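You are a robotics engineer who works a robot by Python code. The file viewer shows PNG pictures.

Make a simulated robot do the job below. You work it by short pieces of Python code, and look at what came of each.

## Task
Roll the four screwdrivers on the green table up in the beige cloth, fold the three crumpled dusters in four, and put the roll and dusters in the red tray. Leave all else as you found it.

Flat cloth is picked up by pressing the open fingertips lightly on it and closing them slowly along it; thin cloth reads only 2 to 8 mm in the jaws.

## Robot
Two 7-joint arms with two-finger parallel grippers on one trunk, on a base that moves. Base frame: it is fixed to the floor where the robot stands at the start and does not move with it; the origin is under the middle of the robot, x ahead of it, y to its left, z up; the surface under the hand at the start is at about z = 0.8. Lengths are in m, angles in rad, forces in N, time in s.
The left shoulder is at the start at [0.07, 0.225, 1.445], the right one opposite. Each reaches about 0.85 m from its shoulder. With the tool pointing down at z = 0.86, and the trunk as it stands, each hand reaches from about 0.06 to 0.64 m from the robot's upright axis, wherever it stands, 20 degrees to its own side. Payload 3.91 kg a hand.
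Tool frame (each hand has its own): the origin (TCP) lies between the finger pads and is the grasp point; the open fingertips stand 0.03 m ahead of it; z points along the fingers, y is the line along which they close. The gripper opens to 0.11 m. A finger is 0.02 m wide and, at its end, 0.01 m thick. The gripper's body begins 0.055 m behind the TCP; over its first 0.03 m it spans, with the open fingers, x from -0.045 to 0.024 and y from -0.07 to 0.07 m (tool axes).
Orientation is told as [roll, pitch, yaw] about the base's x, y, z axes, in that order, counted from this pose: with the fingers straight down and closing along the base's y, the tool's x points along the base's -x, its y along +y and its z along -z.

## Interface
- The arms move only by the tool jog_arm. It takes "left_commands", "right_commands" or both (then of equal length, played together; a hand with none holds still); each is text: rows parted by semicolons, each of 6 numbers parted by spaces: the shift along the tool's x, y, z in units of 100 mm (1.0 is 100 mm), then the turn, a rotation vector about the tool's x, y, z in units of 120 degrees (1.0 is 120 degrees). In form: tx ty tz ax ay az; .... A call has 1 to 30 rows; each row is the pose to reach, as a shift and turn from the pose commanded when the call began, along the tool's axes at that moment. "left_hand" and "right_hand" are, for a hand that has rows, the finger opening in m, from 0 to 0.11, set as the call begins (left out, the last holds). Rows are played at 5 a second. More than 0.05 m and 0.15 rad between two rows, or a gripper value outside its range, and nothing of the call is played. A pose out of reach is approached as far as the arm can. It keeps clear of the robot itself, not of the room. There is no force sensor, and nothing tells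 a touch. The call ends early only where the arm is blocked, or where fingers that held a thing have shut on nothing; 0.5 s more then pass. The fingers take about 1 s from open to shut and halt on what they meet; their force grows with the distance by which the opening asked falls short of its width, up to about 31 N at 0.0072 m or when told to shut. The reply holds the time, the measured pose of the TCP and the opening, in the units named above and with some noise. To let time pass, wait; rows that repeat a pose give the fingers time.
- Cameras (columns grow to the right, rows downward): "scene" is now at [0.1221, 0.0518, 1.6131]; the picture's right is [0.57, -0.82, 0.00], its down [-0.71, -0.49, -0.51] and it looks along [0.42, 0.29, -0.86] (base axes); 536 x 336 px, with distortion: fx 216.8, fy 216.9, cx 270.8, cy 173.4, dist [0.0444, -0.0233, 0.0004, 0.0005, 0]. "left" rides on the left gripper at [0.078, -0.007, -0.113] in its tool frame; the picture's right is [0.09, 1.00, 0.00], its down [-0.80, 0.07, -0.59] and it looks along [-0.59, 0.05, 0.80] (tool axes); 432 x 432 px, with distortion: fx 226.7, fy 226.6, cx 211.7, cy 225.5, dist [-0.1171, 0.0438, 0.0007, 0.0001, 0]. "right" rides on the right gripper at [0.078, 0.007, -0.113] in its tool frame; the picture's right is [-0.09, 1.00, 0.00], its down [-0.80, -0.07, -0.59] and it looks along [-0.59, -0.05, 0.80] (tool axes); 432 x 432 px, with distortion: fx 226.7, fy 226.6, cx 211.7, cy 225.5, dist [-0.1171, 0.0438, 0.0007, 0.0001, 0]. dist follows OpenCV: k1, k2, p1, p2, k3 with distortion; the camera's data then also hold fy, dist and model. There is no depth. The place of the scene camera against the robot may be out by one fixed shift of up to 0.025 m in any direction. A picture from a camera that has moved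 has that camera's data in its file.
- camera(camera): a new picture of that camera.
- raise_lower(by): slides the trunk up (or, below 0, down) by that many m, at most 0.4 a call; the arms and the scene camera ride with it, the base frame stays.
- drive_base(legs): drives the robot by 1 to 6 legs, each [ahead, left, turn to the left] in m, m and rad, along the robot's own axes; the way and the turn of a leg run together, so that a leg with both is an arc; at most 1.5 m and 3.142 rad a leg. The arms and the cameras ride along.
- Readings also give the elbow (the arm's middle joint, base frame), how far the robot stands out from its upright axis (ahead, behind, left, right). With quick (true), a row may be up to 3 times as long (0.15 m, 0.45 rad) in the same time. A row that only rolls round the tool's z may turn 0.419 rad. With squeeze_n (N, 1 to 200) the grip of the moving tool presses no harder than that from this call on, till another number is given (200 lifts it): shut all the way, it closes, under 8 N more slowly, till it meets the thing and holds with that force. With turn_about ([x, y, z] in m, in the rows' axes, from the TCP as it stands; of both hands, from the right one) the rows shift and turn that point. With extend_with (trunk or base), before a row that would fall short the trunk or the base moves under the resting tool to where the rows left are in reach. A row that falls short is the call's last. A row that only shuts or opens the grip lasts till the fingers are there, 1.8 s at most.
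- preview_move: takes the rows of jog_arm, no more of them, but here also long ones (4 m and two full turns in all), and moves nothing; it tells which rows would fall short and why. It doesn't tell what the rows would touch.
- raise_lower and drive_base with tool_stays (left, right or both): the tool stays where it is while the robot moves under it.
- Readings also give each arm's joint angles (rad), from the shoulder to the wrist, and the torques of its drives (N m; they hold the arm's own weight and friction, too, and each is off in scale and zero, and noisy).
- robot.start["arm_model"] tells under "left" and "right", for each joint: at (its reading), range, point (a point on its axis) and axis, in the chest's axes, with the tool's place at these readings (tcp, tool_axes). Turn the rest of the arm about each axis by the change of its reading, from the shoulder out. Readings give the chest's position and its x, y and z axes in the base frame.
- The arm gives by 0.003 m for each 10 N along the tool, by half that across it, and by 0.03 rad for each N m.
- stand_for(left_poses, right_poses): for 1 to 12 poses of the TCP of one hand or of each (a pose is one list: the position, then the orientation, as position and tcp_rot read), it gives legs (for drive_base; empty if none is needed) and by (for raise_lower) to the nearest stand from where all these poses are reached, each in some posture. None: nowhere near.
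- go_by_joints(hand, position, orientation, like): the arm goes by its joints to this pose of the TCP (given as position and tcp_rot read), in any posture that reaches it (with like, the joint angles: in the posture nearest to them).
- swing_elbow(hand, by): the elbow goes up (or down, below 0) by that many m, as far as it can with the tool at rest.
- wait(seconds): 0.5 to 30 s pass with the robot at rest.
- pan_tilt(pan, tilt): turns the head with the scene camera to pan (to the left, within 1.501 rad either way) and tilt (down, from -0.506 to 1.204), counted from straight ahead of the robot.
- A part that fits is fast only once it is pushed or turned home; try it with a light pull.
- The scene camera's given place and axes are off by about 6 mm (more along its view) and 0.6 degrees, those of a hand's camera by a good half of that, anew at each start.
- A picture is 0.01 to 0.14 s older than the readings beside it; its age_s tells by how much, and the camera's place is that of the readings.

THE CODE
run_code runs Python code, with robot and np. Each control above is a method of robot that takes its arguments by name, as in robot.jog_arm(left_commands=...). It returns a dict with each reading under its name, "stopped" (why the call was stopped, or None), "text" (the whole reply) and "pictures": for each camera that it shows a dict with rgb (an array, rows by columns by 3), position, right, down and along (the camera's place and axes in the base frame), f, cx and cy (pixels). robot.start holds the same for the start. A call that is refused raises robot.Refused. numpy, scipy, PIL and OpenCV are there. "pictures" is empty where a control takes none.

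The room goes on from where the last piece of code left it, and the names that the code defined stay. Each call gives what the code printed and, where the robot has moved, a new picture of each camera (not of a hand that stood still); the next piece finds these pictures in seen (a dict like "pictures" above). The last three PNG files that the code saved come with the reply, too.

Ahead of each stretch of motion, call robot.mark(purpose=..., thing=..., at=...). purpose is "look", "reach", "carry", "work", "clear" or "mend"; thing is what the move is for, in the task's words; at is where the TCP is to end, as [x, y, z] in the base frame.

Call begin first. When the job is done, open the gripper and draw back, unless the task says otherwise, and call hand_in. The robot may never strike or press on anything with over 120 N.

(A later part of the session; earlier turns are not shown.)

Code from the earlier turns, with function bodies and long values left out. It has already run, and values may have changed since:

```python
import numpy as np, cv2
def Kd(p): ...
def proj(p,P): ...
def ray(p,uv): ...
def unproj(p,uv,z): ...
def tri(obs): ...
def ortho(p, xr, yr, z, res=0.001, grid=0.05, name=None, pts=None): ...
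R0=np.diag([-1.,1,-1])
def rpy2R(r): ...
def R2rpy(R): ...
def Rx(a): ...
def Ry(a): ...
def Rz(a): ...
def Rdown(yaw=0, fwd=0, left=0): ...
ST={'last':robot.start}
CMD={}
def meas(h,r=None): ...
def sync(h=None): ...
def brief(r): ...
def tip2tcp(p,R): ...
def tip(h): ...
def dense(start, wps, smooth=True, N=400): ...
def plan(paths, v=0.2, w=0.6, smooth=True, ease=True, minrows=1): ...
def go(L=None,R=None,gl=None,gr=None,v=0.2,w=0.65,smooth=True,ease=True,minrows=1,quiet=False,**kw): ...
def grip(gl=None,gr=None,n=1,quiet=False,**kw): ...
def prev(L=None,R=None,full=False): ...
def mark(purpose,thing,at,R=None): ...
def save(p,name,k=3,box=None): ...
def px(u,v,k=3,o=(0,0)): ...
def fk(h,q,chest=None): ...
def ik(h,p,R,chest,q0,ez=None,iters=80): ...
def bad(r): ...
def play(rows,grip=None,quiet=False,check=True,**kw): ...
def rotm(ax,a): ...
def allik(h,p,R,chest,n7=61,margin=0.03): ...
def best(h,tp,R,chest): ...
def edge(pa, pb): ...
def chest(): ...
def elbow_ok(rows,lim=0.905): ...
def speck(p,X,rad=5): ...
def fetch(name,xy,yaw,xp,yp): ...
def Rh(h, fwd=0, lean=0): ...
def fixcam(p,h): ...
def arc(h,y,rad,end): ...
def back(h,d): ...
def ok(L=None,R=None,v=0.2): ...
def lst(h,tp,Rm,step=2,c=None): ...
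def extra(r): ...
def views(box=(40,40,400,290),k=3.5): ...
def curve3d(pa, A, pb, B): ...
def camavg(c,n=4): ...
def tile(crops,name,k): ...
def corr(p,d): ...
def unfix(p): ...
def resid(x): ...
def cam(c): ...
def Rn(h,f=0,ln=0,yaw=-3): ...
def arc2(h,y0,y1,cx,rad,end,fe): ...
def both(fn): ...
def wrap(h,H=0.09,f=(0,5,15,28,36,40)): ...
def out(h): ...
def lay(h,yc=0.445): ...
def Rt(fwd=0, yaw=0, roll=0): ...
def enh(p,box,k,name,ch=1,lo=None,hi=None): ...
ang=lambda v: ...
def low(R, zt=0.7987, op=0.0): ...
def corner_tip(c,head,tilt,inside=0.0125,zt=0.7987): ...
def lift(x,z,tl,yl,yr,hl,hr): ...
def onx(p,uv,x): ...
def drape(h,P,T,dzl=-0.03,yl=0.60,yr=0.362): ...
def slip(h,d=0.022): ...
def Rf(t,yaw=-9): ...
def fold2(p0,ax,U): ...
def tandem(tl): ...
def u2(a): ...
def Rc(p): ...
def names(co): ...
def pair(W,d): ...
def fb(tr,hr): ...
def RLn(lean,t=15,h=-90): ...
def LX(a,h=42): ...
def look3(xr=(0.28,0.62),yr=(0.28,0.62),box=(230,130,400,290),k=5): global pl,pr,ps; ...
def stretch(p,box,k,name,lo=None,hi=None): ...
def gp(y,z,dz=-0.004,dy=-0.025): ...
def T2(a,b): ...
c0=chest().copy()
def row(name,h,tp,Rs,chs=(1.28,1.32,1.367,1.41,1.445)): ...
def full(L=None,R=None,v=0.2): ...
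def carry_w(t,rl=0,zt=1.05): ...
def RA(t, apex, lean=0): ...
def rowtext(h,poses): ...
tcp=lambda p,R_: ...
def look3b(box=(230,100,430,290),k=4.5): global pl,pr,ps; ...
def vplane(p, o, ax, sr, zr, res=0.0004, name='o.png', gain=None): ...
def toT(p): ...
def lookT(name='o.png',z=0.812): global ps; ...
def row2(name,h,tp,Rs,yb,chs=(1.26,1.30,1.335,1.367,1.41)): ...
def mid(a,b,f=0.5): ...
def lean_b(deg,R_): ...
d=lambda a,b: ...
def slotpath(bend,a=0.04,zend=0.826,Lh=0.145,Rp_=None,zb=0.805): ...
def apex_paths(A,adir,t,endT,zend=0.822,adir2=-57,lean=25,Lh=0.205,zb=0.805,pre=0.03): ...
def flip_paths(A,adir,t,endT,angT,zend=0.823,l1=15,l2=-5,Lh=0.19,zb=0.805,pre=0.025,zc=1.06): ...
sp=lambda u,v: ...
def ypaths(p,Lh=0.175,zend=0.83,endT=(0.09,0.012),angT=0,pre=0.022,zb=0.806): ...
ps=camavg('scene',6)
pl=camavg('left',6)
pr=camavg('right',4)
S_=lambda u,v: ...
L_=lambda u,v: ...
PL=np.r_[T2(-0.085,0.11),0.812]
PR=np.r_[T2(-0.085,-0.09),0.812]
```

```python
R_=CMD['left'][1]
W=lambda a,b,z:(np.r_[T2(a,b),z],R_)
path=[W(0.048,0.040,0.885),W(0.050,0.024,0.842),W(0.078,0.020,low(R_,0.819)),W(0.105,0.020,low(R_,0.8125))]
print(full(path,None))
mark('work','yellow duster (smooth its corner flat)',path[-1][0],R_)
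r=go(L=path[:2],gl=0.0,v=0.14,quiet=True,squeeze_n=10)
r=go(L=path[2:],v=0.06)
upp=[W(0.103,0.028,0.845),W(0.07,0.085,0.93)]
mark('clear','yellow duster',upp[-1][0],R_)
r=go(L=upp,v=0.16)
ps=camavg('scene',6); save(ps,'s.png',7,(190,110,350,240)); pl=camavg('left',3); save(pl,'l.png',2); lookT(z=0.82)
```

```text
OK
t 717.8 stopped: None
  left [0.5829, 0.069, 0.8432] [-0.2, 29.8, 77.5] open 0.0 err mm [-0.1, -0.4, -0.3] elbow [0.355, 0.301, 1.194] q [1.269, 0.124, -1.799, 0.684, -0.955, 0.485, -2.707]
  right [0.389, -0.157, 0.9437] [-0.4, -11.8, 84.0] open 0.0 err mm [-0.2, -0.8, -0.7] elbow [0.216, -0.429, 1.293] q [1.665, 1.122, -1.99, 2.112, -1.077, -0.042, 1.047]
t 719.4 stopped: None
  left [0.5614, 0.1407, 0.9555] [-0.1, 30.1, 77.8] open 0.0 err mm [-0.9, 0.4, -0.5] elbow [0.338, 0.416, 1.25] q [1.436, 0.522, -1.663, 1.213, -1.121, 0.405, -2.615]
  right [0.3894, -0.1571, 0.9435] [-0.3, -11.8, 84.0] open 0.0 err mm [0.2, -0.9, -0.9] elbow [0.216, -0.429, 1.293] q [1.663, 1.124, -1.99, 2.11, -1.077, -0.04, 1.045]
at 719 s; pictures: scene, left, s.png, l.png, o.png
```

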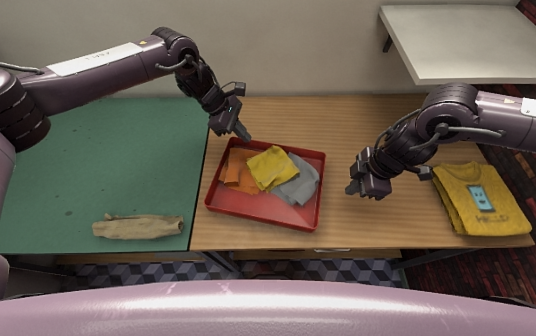

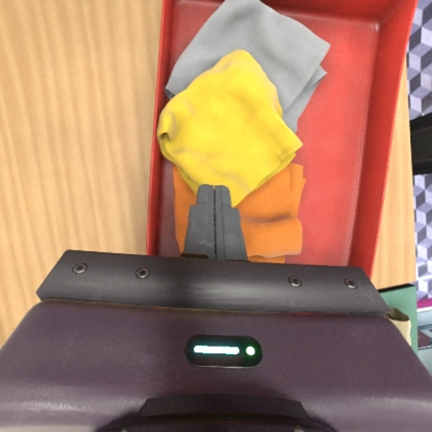

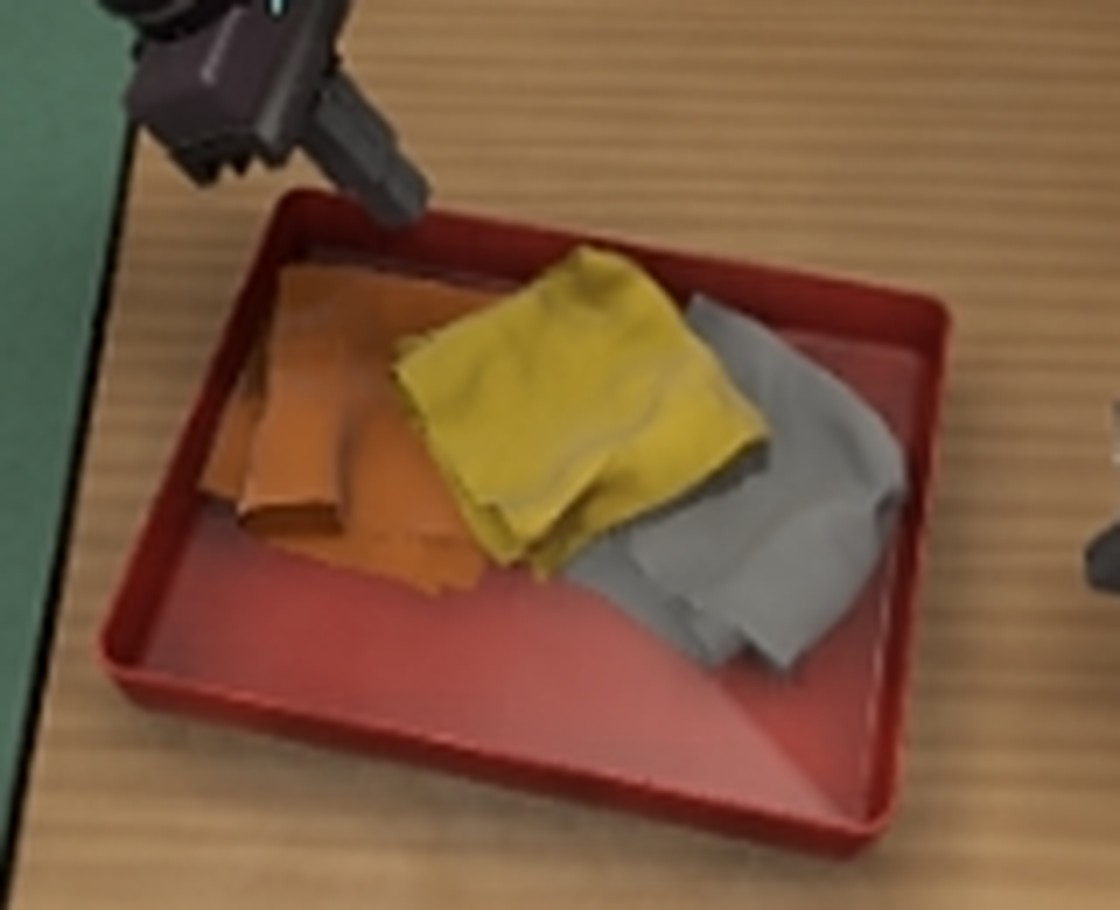

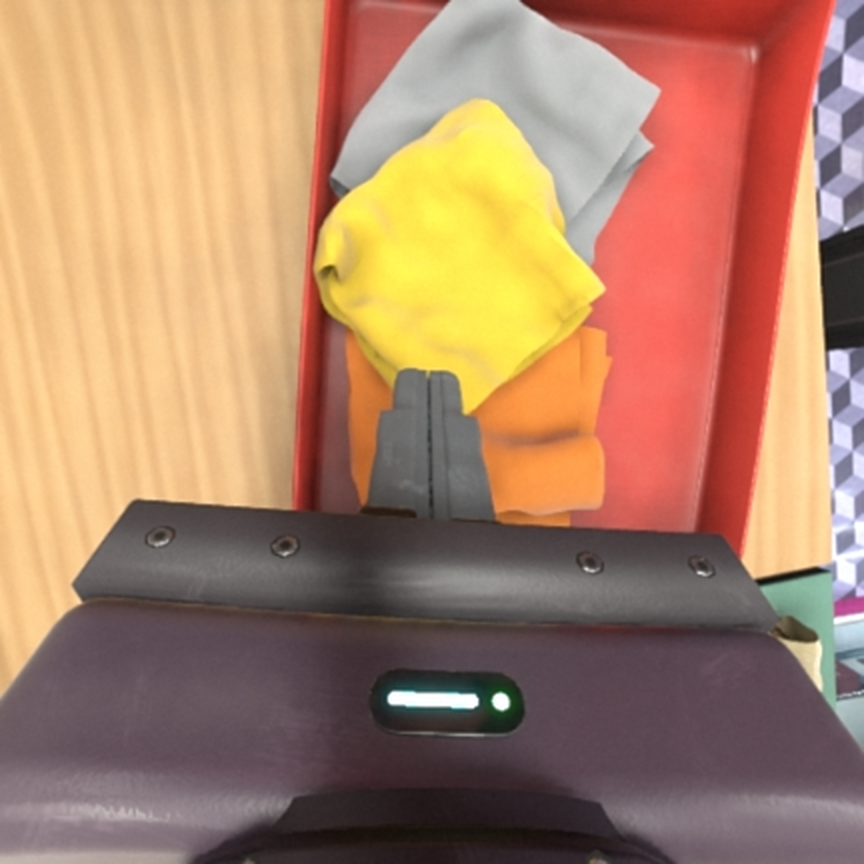

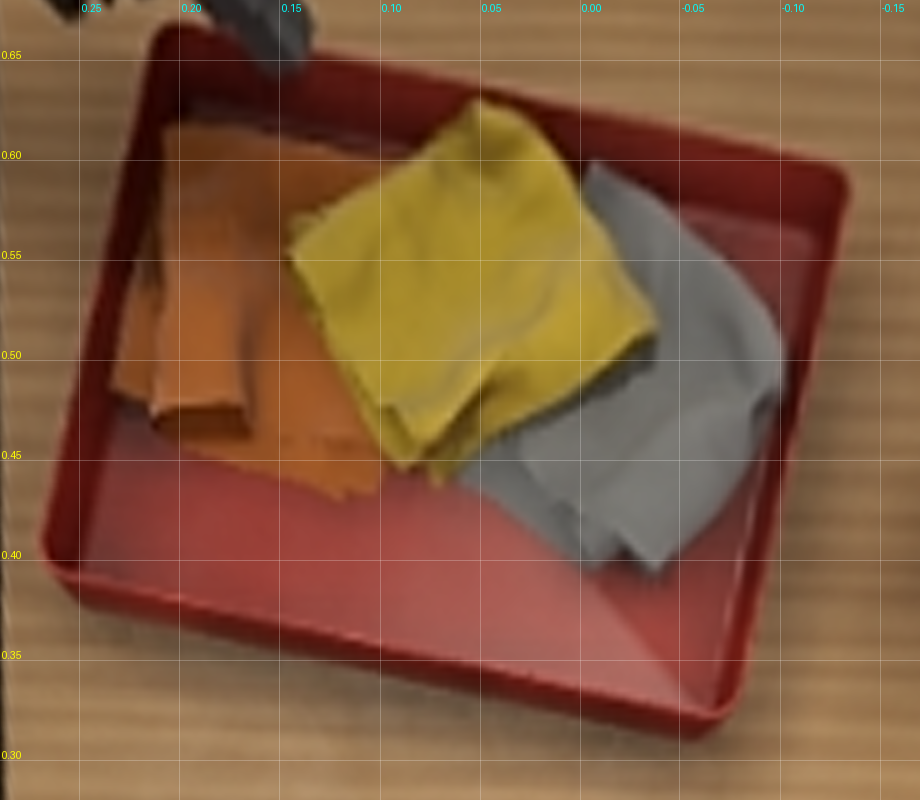

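```python
stretch(pl,(145,40,315,215),6,'l.png',60,255); save(ps,'s.png',14,(235,135,310,200))
```

```text
at 719 s; pictures: l.png, s.png
```

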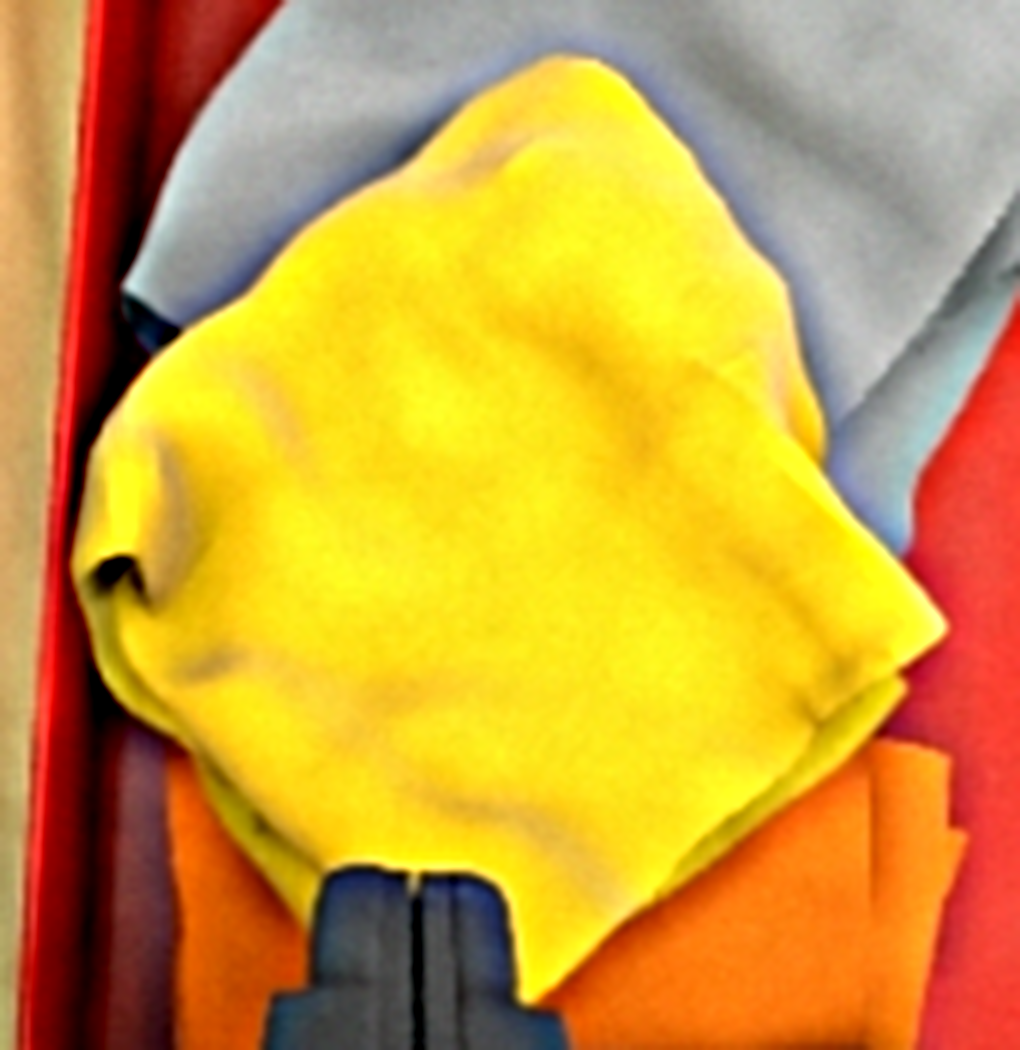

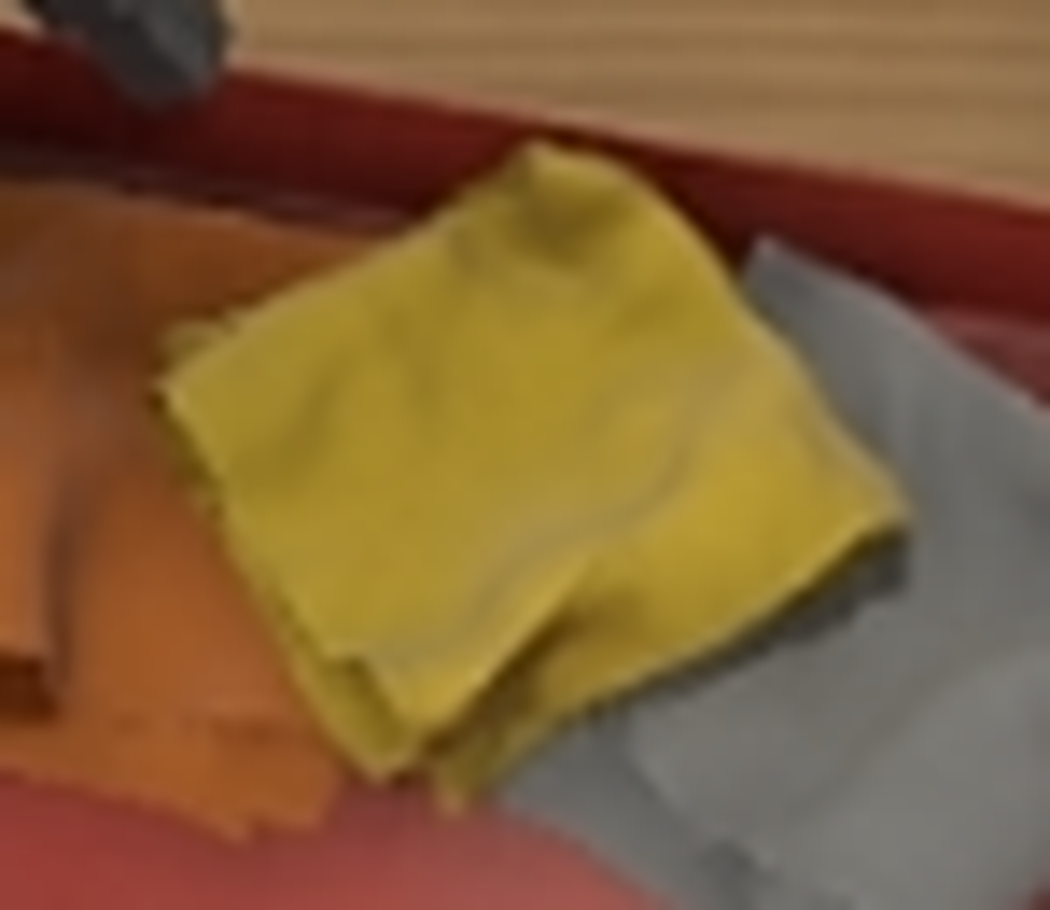

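```python
S_=lambda u,v:(ps,px(u,v,14,(235,135))); L_=lambda u,v:(pl,px(u,v,6,(145,40)))
for n,o in [('apex',[S_(537,146),L_(82,560)]),('near corner top',[S_(418,735),L_(946,628)]),('near2',[S_(380,775),L_(906,685)]),('near3',[S_(355,655),L_(818,720)]),('right',[S_(908,515),L_(575,55)]),('left',[S_(165,388),L_(532,1000)])]:
    X,e=tri(o); print(n,np.round(X,3),toT(X),e)
print(unproj(ps,px(455,808,14,(235,135)),0.81))
```

```text
apex [0.601 0.053 0.856] [0.126 0.022] [np.float64(0.0012), np.float64(0.0012)]
near corner top [0.446 0.08  0.842] [-0.031  0.017] [np.float64(0.0009), np.float64(0.0009)]
near2 [0.446 0.088 0.822] [-0.033  0.024] [np.float64(0.0004), np.float64(0.0004)]
near3 [0.47  0.094 0.835] [-0.011  0.036] [np.float64(0.0), np.float64(0.0)]
right [ 0.502 -0.033  0.842] [ 0.047 -0.082] [np.float64(0.0025), np.float64(0.0025)]
left [0.533 0.139 0.851] [0.042 0.093] [np.float64(0.0006), np.float64(0.0006)]
[[0.44286507 0.07101752 0.81      ]]
at 719 s; pictures: none, as the robot has not moved
```

```python
mark('reach','roll of screwdrivers',[0.32,0.445,0.86])
r=robot.drive_base(legs=[[0,0.22,0]]); ST['last']=r; sync(); brief(r); print(r['robot x, y, heading'],chest())
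ps=camavg('scene',8); save(ps,'s.png',3); ortho(ps,(0.24,0.44),(0.28,0.62),0.815,0.0003,0.02,'o.png')
```

```text
t 721.6 stopped: None
  left [0.5616, 0.3612, 0.9553] [-0.1, 30.1, 77.9] open 0.0 err mm [0.0, 0.0, 0.0] elbow [0.338, 0.635, 1.25] q [1.436, 0.522, -1.663, 1.213, -1.121, 0.405, -2.615]
  right [0.3893, 0.0633, 0.944] [-0.4, -11.7, 84.1] open 0.0 err mm [0.0, 0.0, 0.0] elbow [0.217, -0.21, 1.293] q [1.663, 1.122, -1.99, 2.112, -1.077, -0.042, 1.045]
[0.0009, 0.2797, 0.001] [0.0059 0.2784 1.2877]
at 722 s; pictures: scene, right, left, s.png, o.png
```

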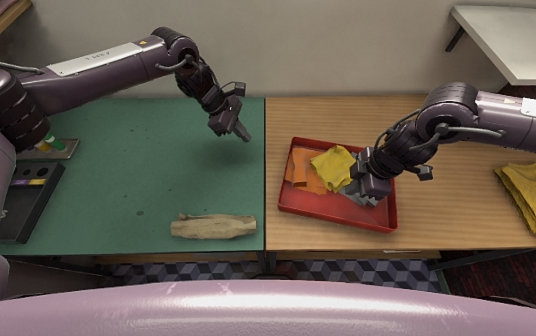

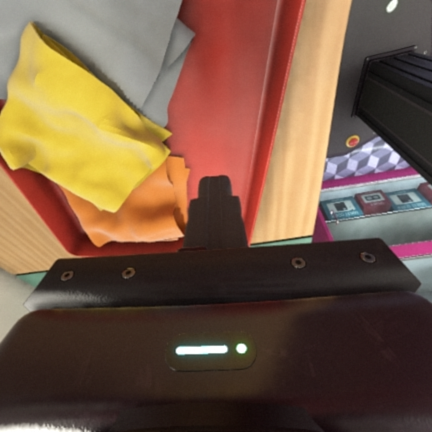

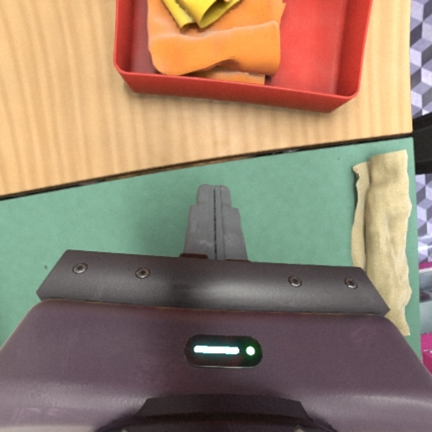

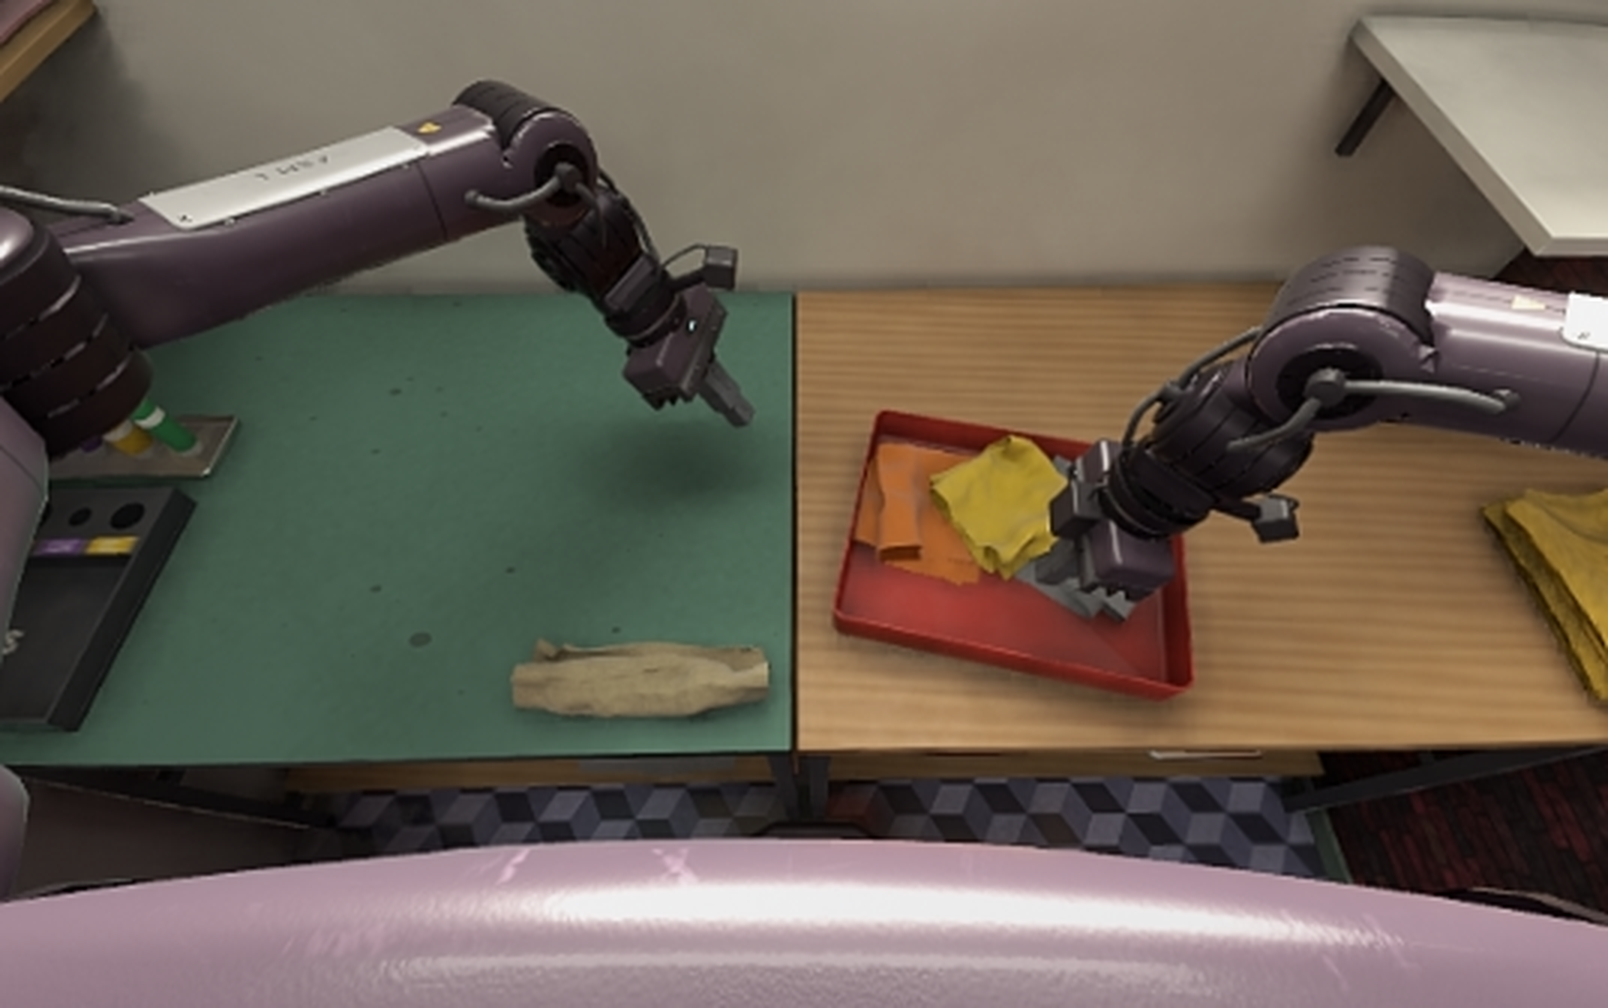

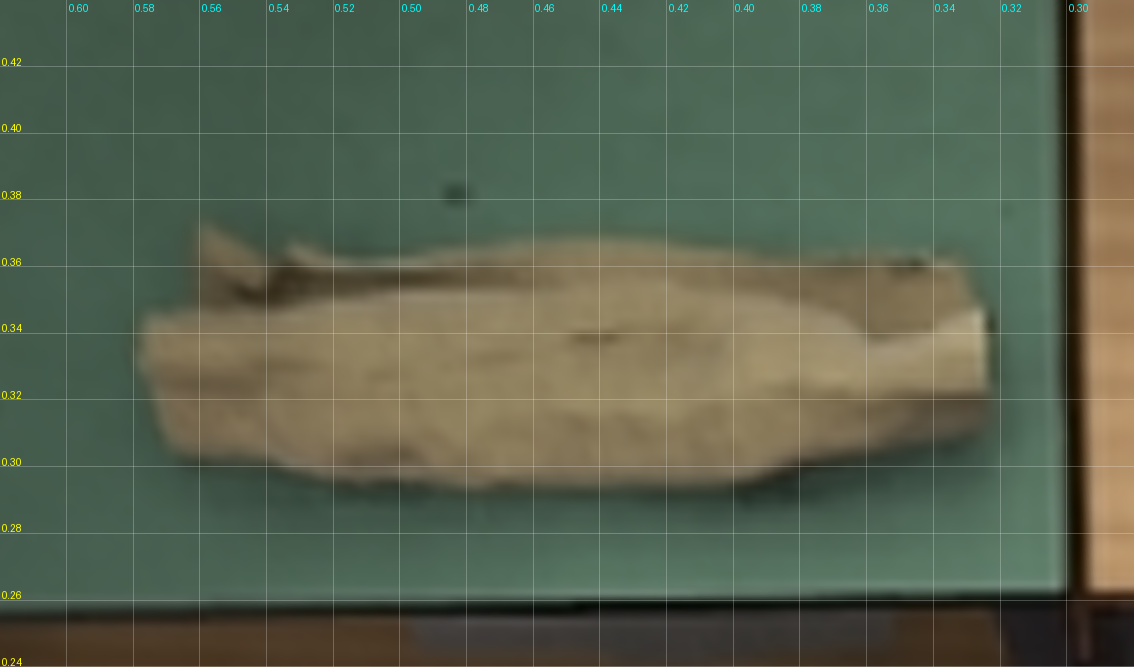

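```python
def RLi(f=0,ln=0,yaw=0): return Rz(yaw)@Ry(-f)@Rx(-ln)@Rz(90)@R0   # left hand, camera inward
for lab,Rm,tp in [('pick in',RLi(0,6),(0.322,0.545,0.80)),('pick out',Rn('left',0,6,0),(0.322,0.545,0.80)),('lift in',RLi(0,10),(0.322,0.545,0.92)),('place in',RLi(0,15,-12),PL),('place out',Rn('left',0,15,-12),PL),('over in',RLi(0,15,-12),PL+[0,0,0.1])]:
    s=allik('left',tip2tcp(np.array(tp,float),Rm),Rm,chest(),n7=41)
    s=[x for x in s if x[0][0]>-0.9 and x[0][2]<0.3]
    s.sort(key=lambda x:-x[2])
    print(lab,len(s))
    for q,E,m in s[:3]: print('   ',np.round(q,2),np.round(E,2),round(m,2))
print(ST['last']['text'][:1500])
pl=camavg('left',4); save(pl,'l.png',4,(320,130,432,350))
```

```text
pick in 9
    [ 0.84  1.25 -1.48  2.02 -1.02 -0.36 -2.52] [0.16 0.78 1.21] 0.44
    [-0.37 -0.08  0.12  2.06  0.54 -1.72  0.89] [-0.02  0.48  1.  ] 0.29
    [-0.35  0.    0.04  2.04  0.8  -1.74  0.74] [-0.01  0.5   1.  ] 0.27
pick out 8
    [ 0.7   1.25 -1.32  2.01 -1.06 -0.38  0.59] [0.15 0.78 1.2 ] 0.4
    [-0.37 -0.09  0.13  2.07  0.5  -1.72 -2.23] [-0.02  0.48  1.  ] 0.29
    [ 1.52  1.16 -2.28  2.04 -0.8  -0.26  0.74] [0.21 0.77 1.27] 0.29
lift in 3
    [-0.63  2.09  0.11  2.3  -0.73  0.06 -2.23] [0.18 0.76 1.4 ] 0.21
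    [ 0.79  1.43 -1.06  2.26 -1.31 -0.12 -2.38] [0.12 0.8  1.25] 0.16
    [-0.63  2.49 -0.1   2.32 -0.29  0.12 -2.08] [0.23 0.68 1.47] 0.08
place in 21
    [ 1.32  0.1  -1.9   1.4  -0.95 -0.06 -2.08] [0.36 0.51 1.21] 0.5
    [ 1.47  0.04 -2.11  1.44 -0.78  0.06 -1.93] [0.37 0.49 1.25] 0.44
    [ 1.15  0.14 -1.66  1.35 -1.11 -0.22 -2.23] [0.35 0.52 1.16] 0.36
place out 21
    [ 1.3   0.11 -1.87  1.39 -0.97 -0.08  1.04] [0.36 0.51 1.2 ] 0.5
    [ 1.45  0.04 -2.09  1.41 -0.79  0.06  1.19] [0.37 0.5  1.24] 0.44
    [ 1.13  0.14 -1.63  1.34 -1.12 -0.24  0.89] [0.34 0.52 1.16] 0.34
over in 10
    [ 1.72  0.09 -2.05  1.63 -0.84  0.18 -1.78] [0.37 0.51 1.32] 0.49
    [ 1.5   0.16 -1.79  1.59 -1.1   0.02 -1.93] [0.37 0.53 1.26] 0.37
    [ 1.88 -0.01 -2.24  1.65 -0.61  0.28 -1.63] [0.36 0.48 1.37] 0.32
clock: 721.6
left_position: [0.5616, 0.3612, 0.9553]
left_tcp_rot: [-0.002, 0.525, 1.36]
left_opening: 0.0
left_joint angles: [1.436, 0.522, -1.663, 1.213, -1.121, 0.405, -2.615]
left_joint torques: [19.67, 0.44, 9.06, 0.12, 0.49, 0.25, -0.11]
left_elbow: [0.338, 0.635, 1.25]
right_position: [0.3893, 0.0633, 0.944]
right_tcp_rot: [-0.007, -0.204, 1.468]
right_opening: 0.0
right_joint angles: [1.663, 1.122, -1.99, 2.112, -1.077, -0.042, 1.045]
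right_joint torques: [11.09, -0.13, 6.57, 1.25, 0.32, 0.09, -0.09]
right_elbow: [0.217, -0.21, 1.293]
trunk travel left (down, up): [-0.783, 0.157]
robot x, y, heading: [0.0009, 0.2797, 0.001]
stands out: [0.64, 0.26, 0.43, 0.56]
chest position: [0.0059, 0.2784, 1.2877]
chest axes: [[1.0, -0.0004, -0.0044], [0.0004, 1.0, -0.0006], [0.0044, 0.0006, 1.0]]
head pan, tilt: [0.002, 1.04]
at 722 s; pictures: l.png
```

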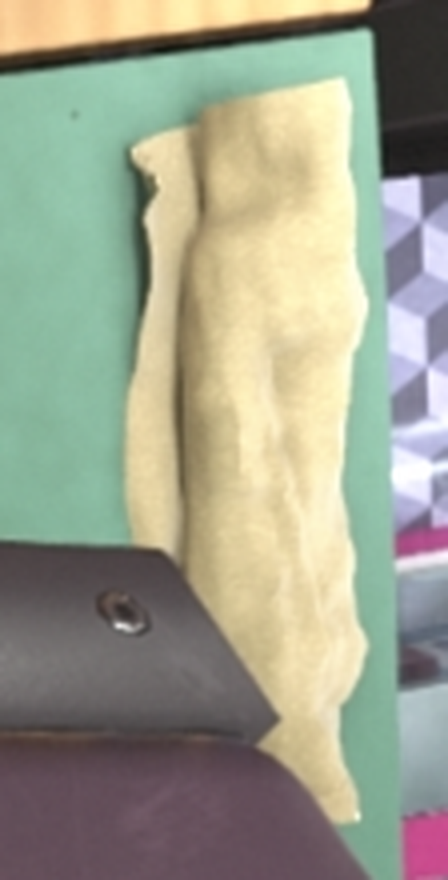

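```python
def rollposes(c,yaw,half=0.10,lL=8,lR=8,dz=0):
    u=u2(90+yaw); u=np.r_[u[:2],0]
    return (np.array(c)+half*u,RLi(0,lL,yaw)),(np.array(c)-half*u,Rn('right',0,lR,yaw))
cR=np.array([0.324,0.445,0.0])
seq=[((0.335,0.445,0.865),0,8,8),((0.324,0.445,0.801),0,6,8),((0.326,0.44,0.86),0,8,8),((0.34,0.40,0.90),-2,8,8),((0.385,0.20,0.905),-9,14,8),((0.405,0.085,0.89),-12,15,8),((0.392,0.085,0.815),-12,15,8)]
PLs=[];PRs=[]
for c,yw,l1,l2 in seq:
    a,b=rollposes(c,yw,0.10,l1,l2); PLs.append(a); PRs.append(b)
PLs=[(np.array([0.42,0.50,0.91]),RLi(0,18,-5))]+PLs; PRs=[(np.array([0.36,0.25,0.91]),Rn('right',0,12,-2))]+PRs
print(full(PLs,None)); print(full(None,PRs)); print(full(PLs,PRs))
```

```text
OK
OK
OK
at 722 s; pictures: scene
```

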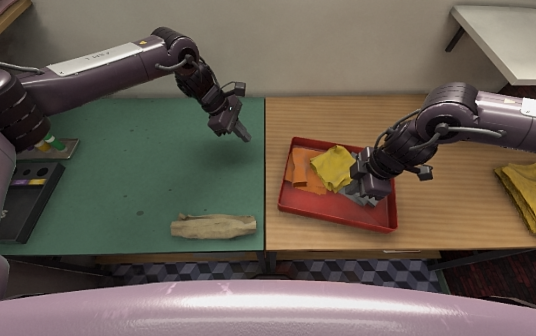

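```python
mark('reach','roll of screwdrivers (both empty ends)',PLs[2][0],PLs[2][1])
r=go(L=PLs[:2],R=PRs[:2],gl=0.09,gr=0.09,v=0.2,squeeze_n=7)
pl=camavg('left',4); pr=camavg('right',4); ps=camavg('scene',4)
save(pl,'l.png',2); save(pr,'r.png',2); save(ps,'s.png',5,(120,130,320,270))
```

```text
t 724.1 stopped: None
  left [0.3347, 0.5485, 0.8954] [0.1, 7.9, 89.7] open 0.0897 err mm [-0.3, -0.7, 0.7] elbow [0.159, 0.789, 1.259] q [1.297, 1.323, -1.766, 2.147, -1.112, -0.202, -2.396]
  right [0.3347, 0.3405, 0.8952] [0.0, -8.2, 89.9] open 0.0892 err mm [-0.3, -0.3, 0.5] elbow [0.367, 0.032, 1.248] q [1.461, 0.129, -1.904, 1.806, -1.11, -0.201, 1.637]
at 724 s; pictures: scene, right, left, l.png, r.png, s.png
```

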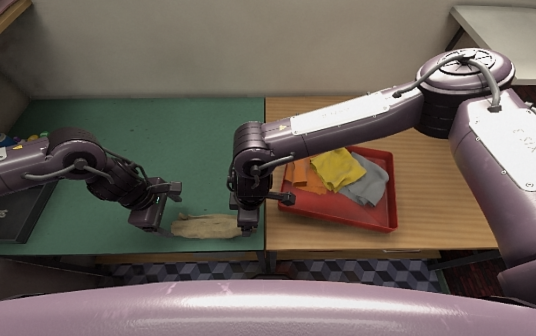

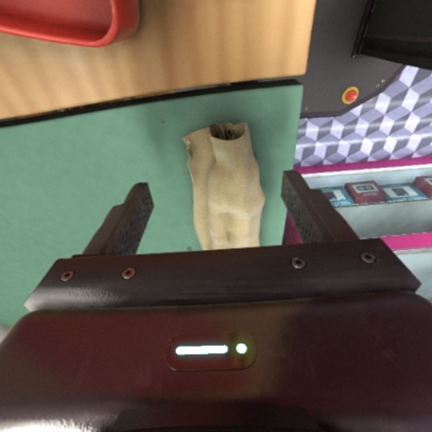

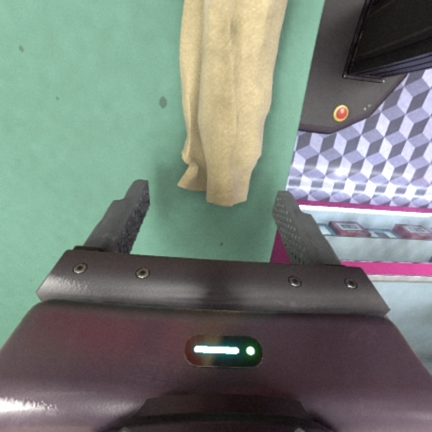

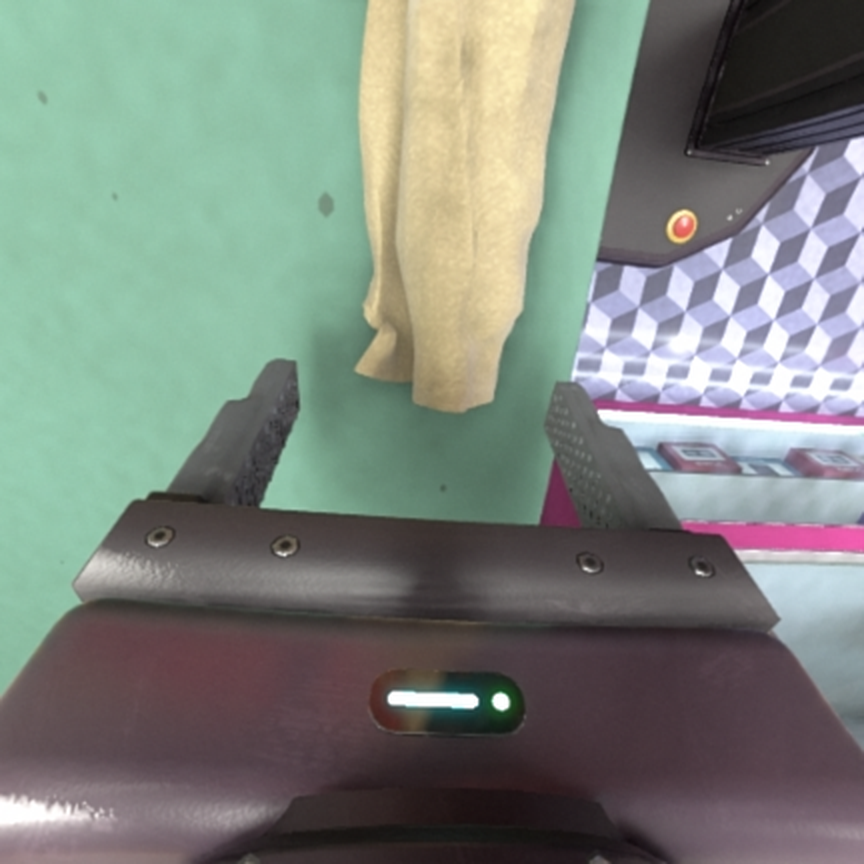

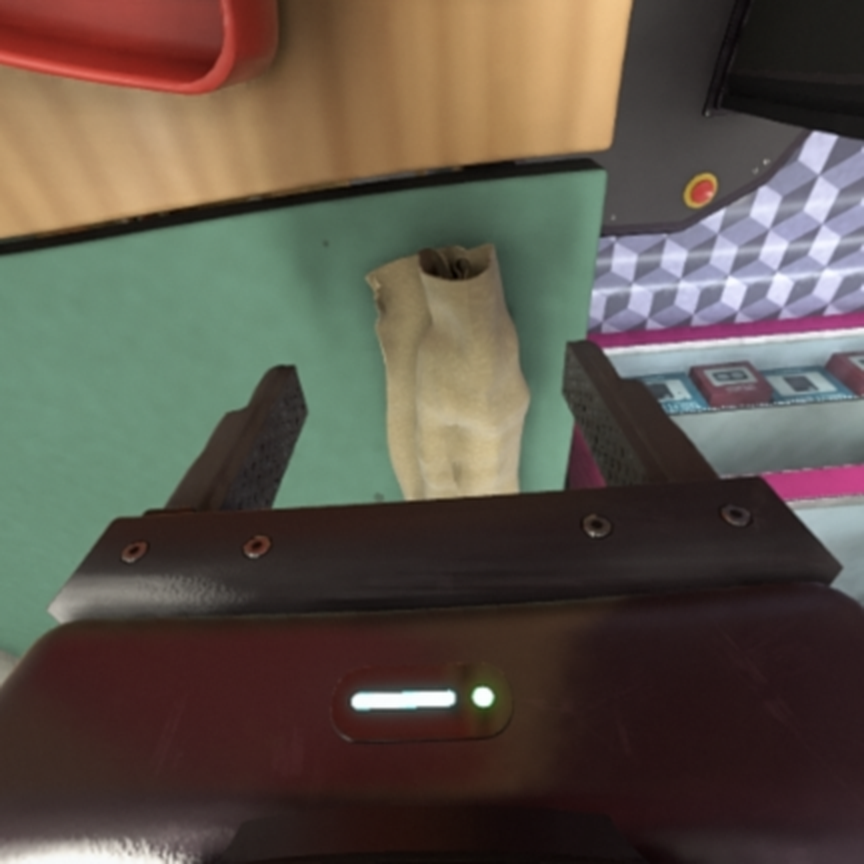

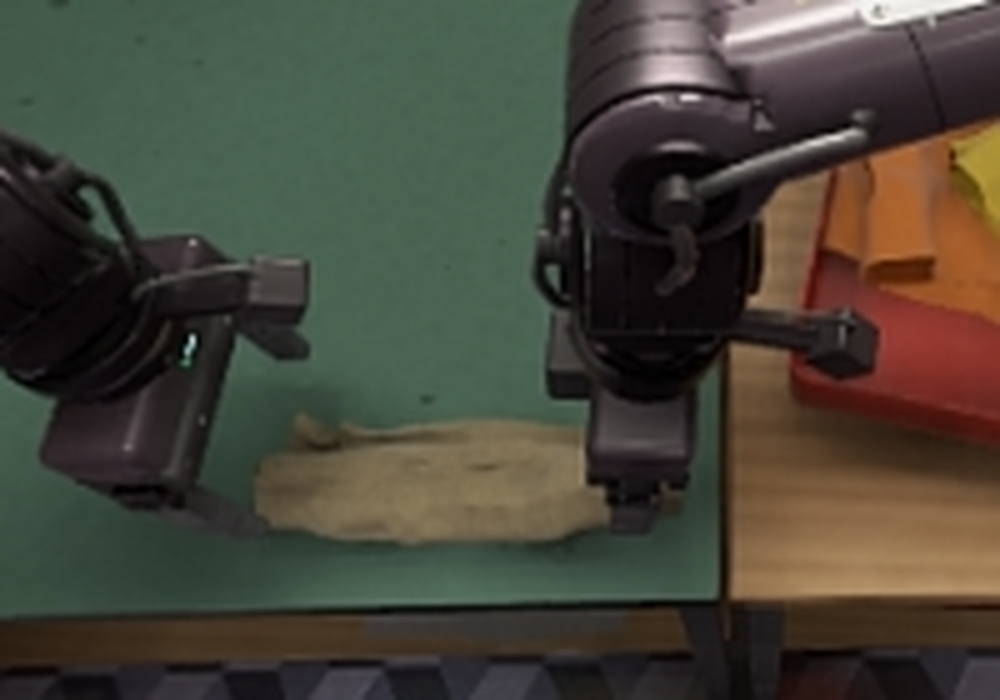

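```python
ortho(pl,(0.26,0.40),(0.42,0.60),0.812,0.0002,0.01,'l.png'); ortho(pr,(0.26,0.40),(0.29,0.46),0.812,0.0002,0.01,'r.png'); stretch(pr,(175,110,275,250),7,'r2.png')
```

```text
at 724 s; pictures: l.png, r.png, r2.png
```

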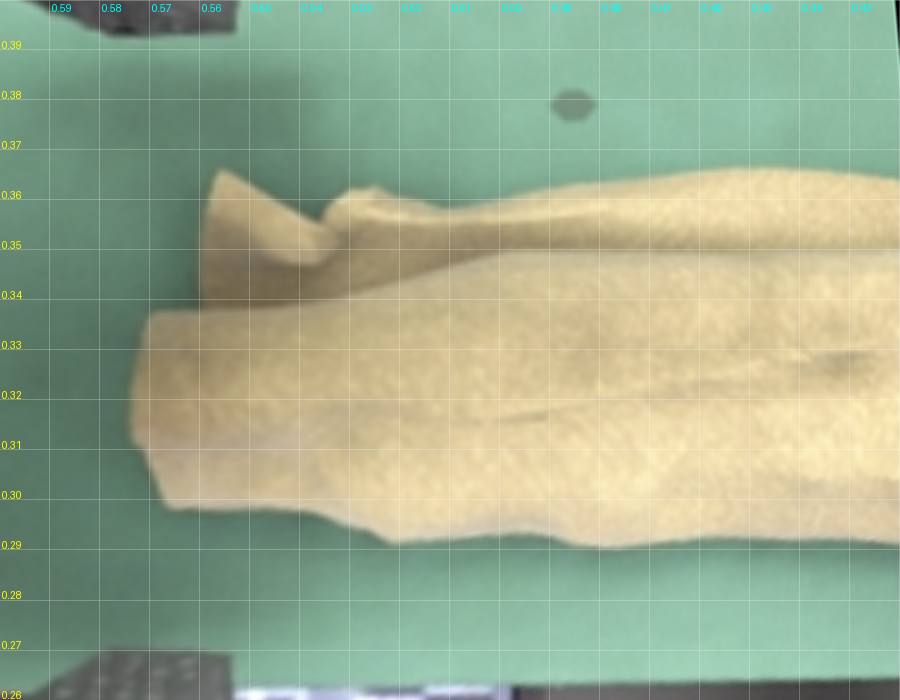

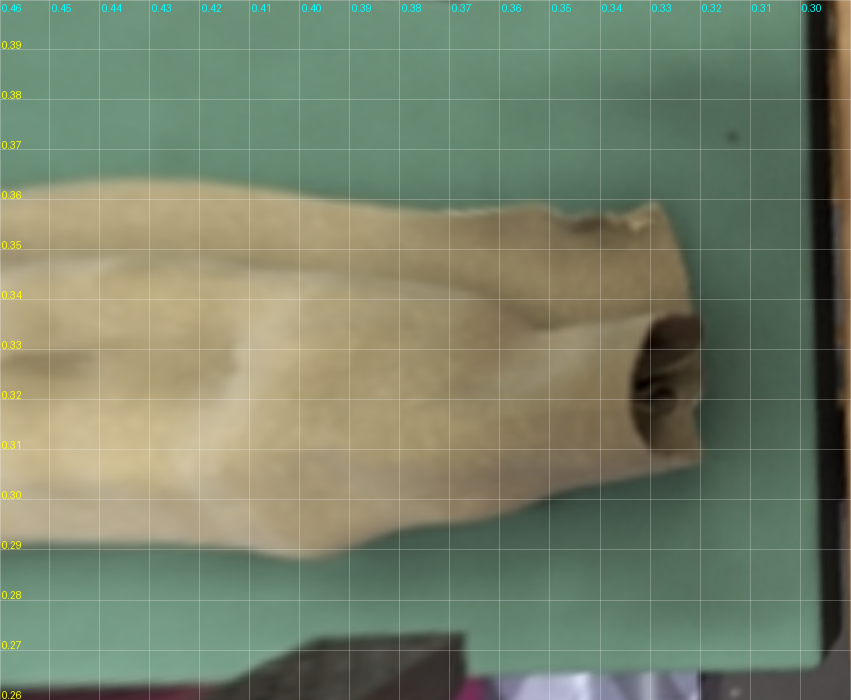

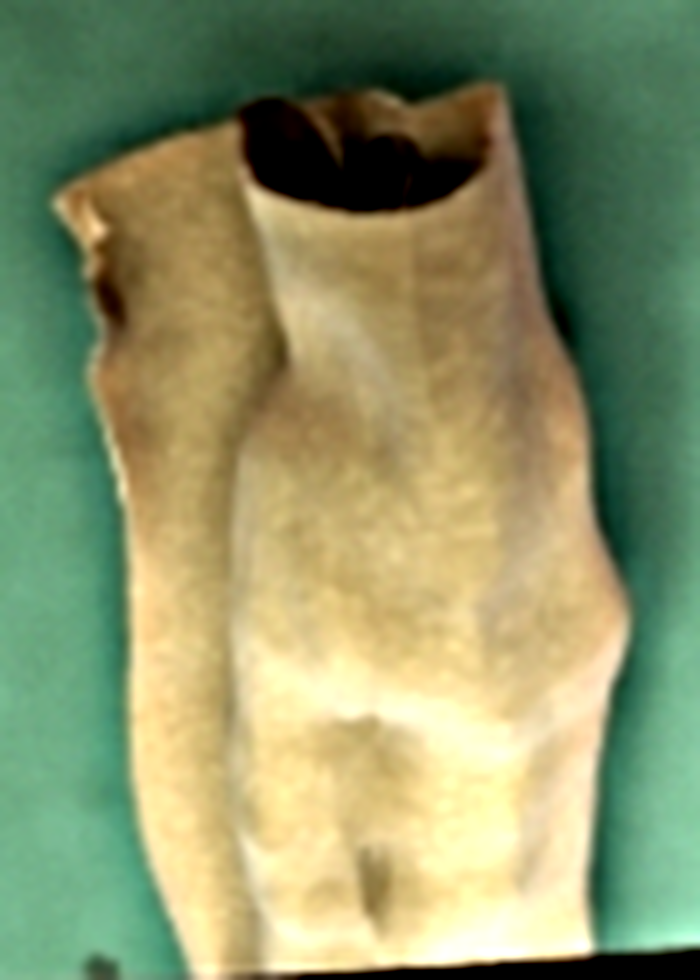

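```python
RL_=RLi(0,6,0); RR_=Rn('right',0,8,0)
pL=np.array([0.323,0.545,low(RL_,0.7989)]); pR=np.array([0.322,0.341,low(RR_,0.7989)])
mark('reach','roll of screwdrivers (both empty ends)',pL,RL_)
r=go(L=[(pL+[0.003,0,0.025],RL_),(pL,RL_)],R=[(pR+[0.002,0,0.025],RR_),(pR,RR_)],v=0.08)
r=grip(gl=0.0,gr=0.0,squeeze_n=7)
pl=camavg('left',3); pr=camavg('right',3); ps=camavg('scene',4)
save(pl,'l.png',2); save(pr,'r.png',2); save(ps,'s.png',6,(130,160,290,260))
```

```text
t 725.8 stopped: None
  left [0.3226, 0.5481, 0.8309] [0.0, 6.0, 89.7] open 0.0897 err mm [-0.4, -0.0, 1.1] elbow [0.175, 0.78, 1.236] q [1.155, 1.237, -1.834, 2.037, -0.946, -0.323, -2.47]
  right [0.3223, 0.3372, 0.8311] [0.1, -8.3, 89.9] open 0.0892 err mm [0.3, 0.4, 1.1] elbow [0.36, 0.038, 1.209] q [1.333, 0.11, -2.0, 1.709, -0.997, -0.297, 1.545]
t 731.5 stopped: None
  left [0.3231, 0.5483, 0.8309] [0.0, 6.2, 89.9] open 0.0177 err mm [0.1, 0.2, 1.1] elbow [0.174, 0.78, 1.236] q [1.154, 1.241, -1.831, 2.037, -0.946, -0.319, -2.468]
  right [0.3225, 0.3372, 0.831] [0.1, -7.9, 89.9] open 0.0159 err mm [0.5, 0.4, 1.0] elbow [0.361, 0.04, 1.212] q [1.346, 0.099, -2.012, 1.707, -0.993, -0.286, 1.555]
at 732 s; pictures: scene, right, left, l.png, r.png, s.png
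```

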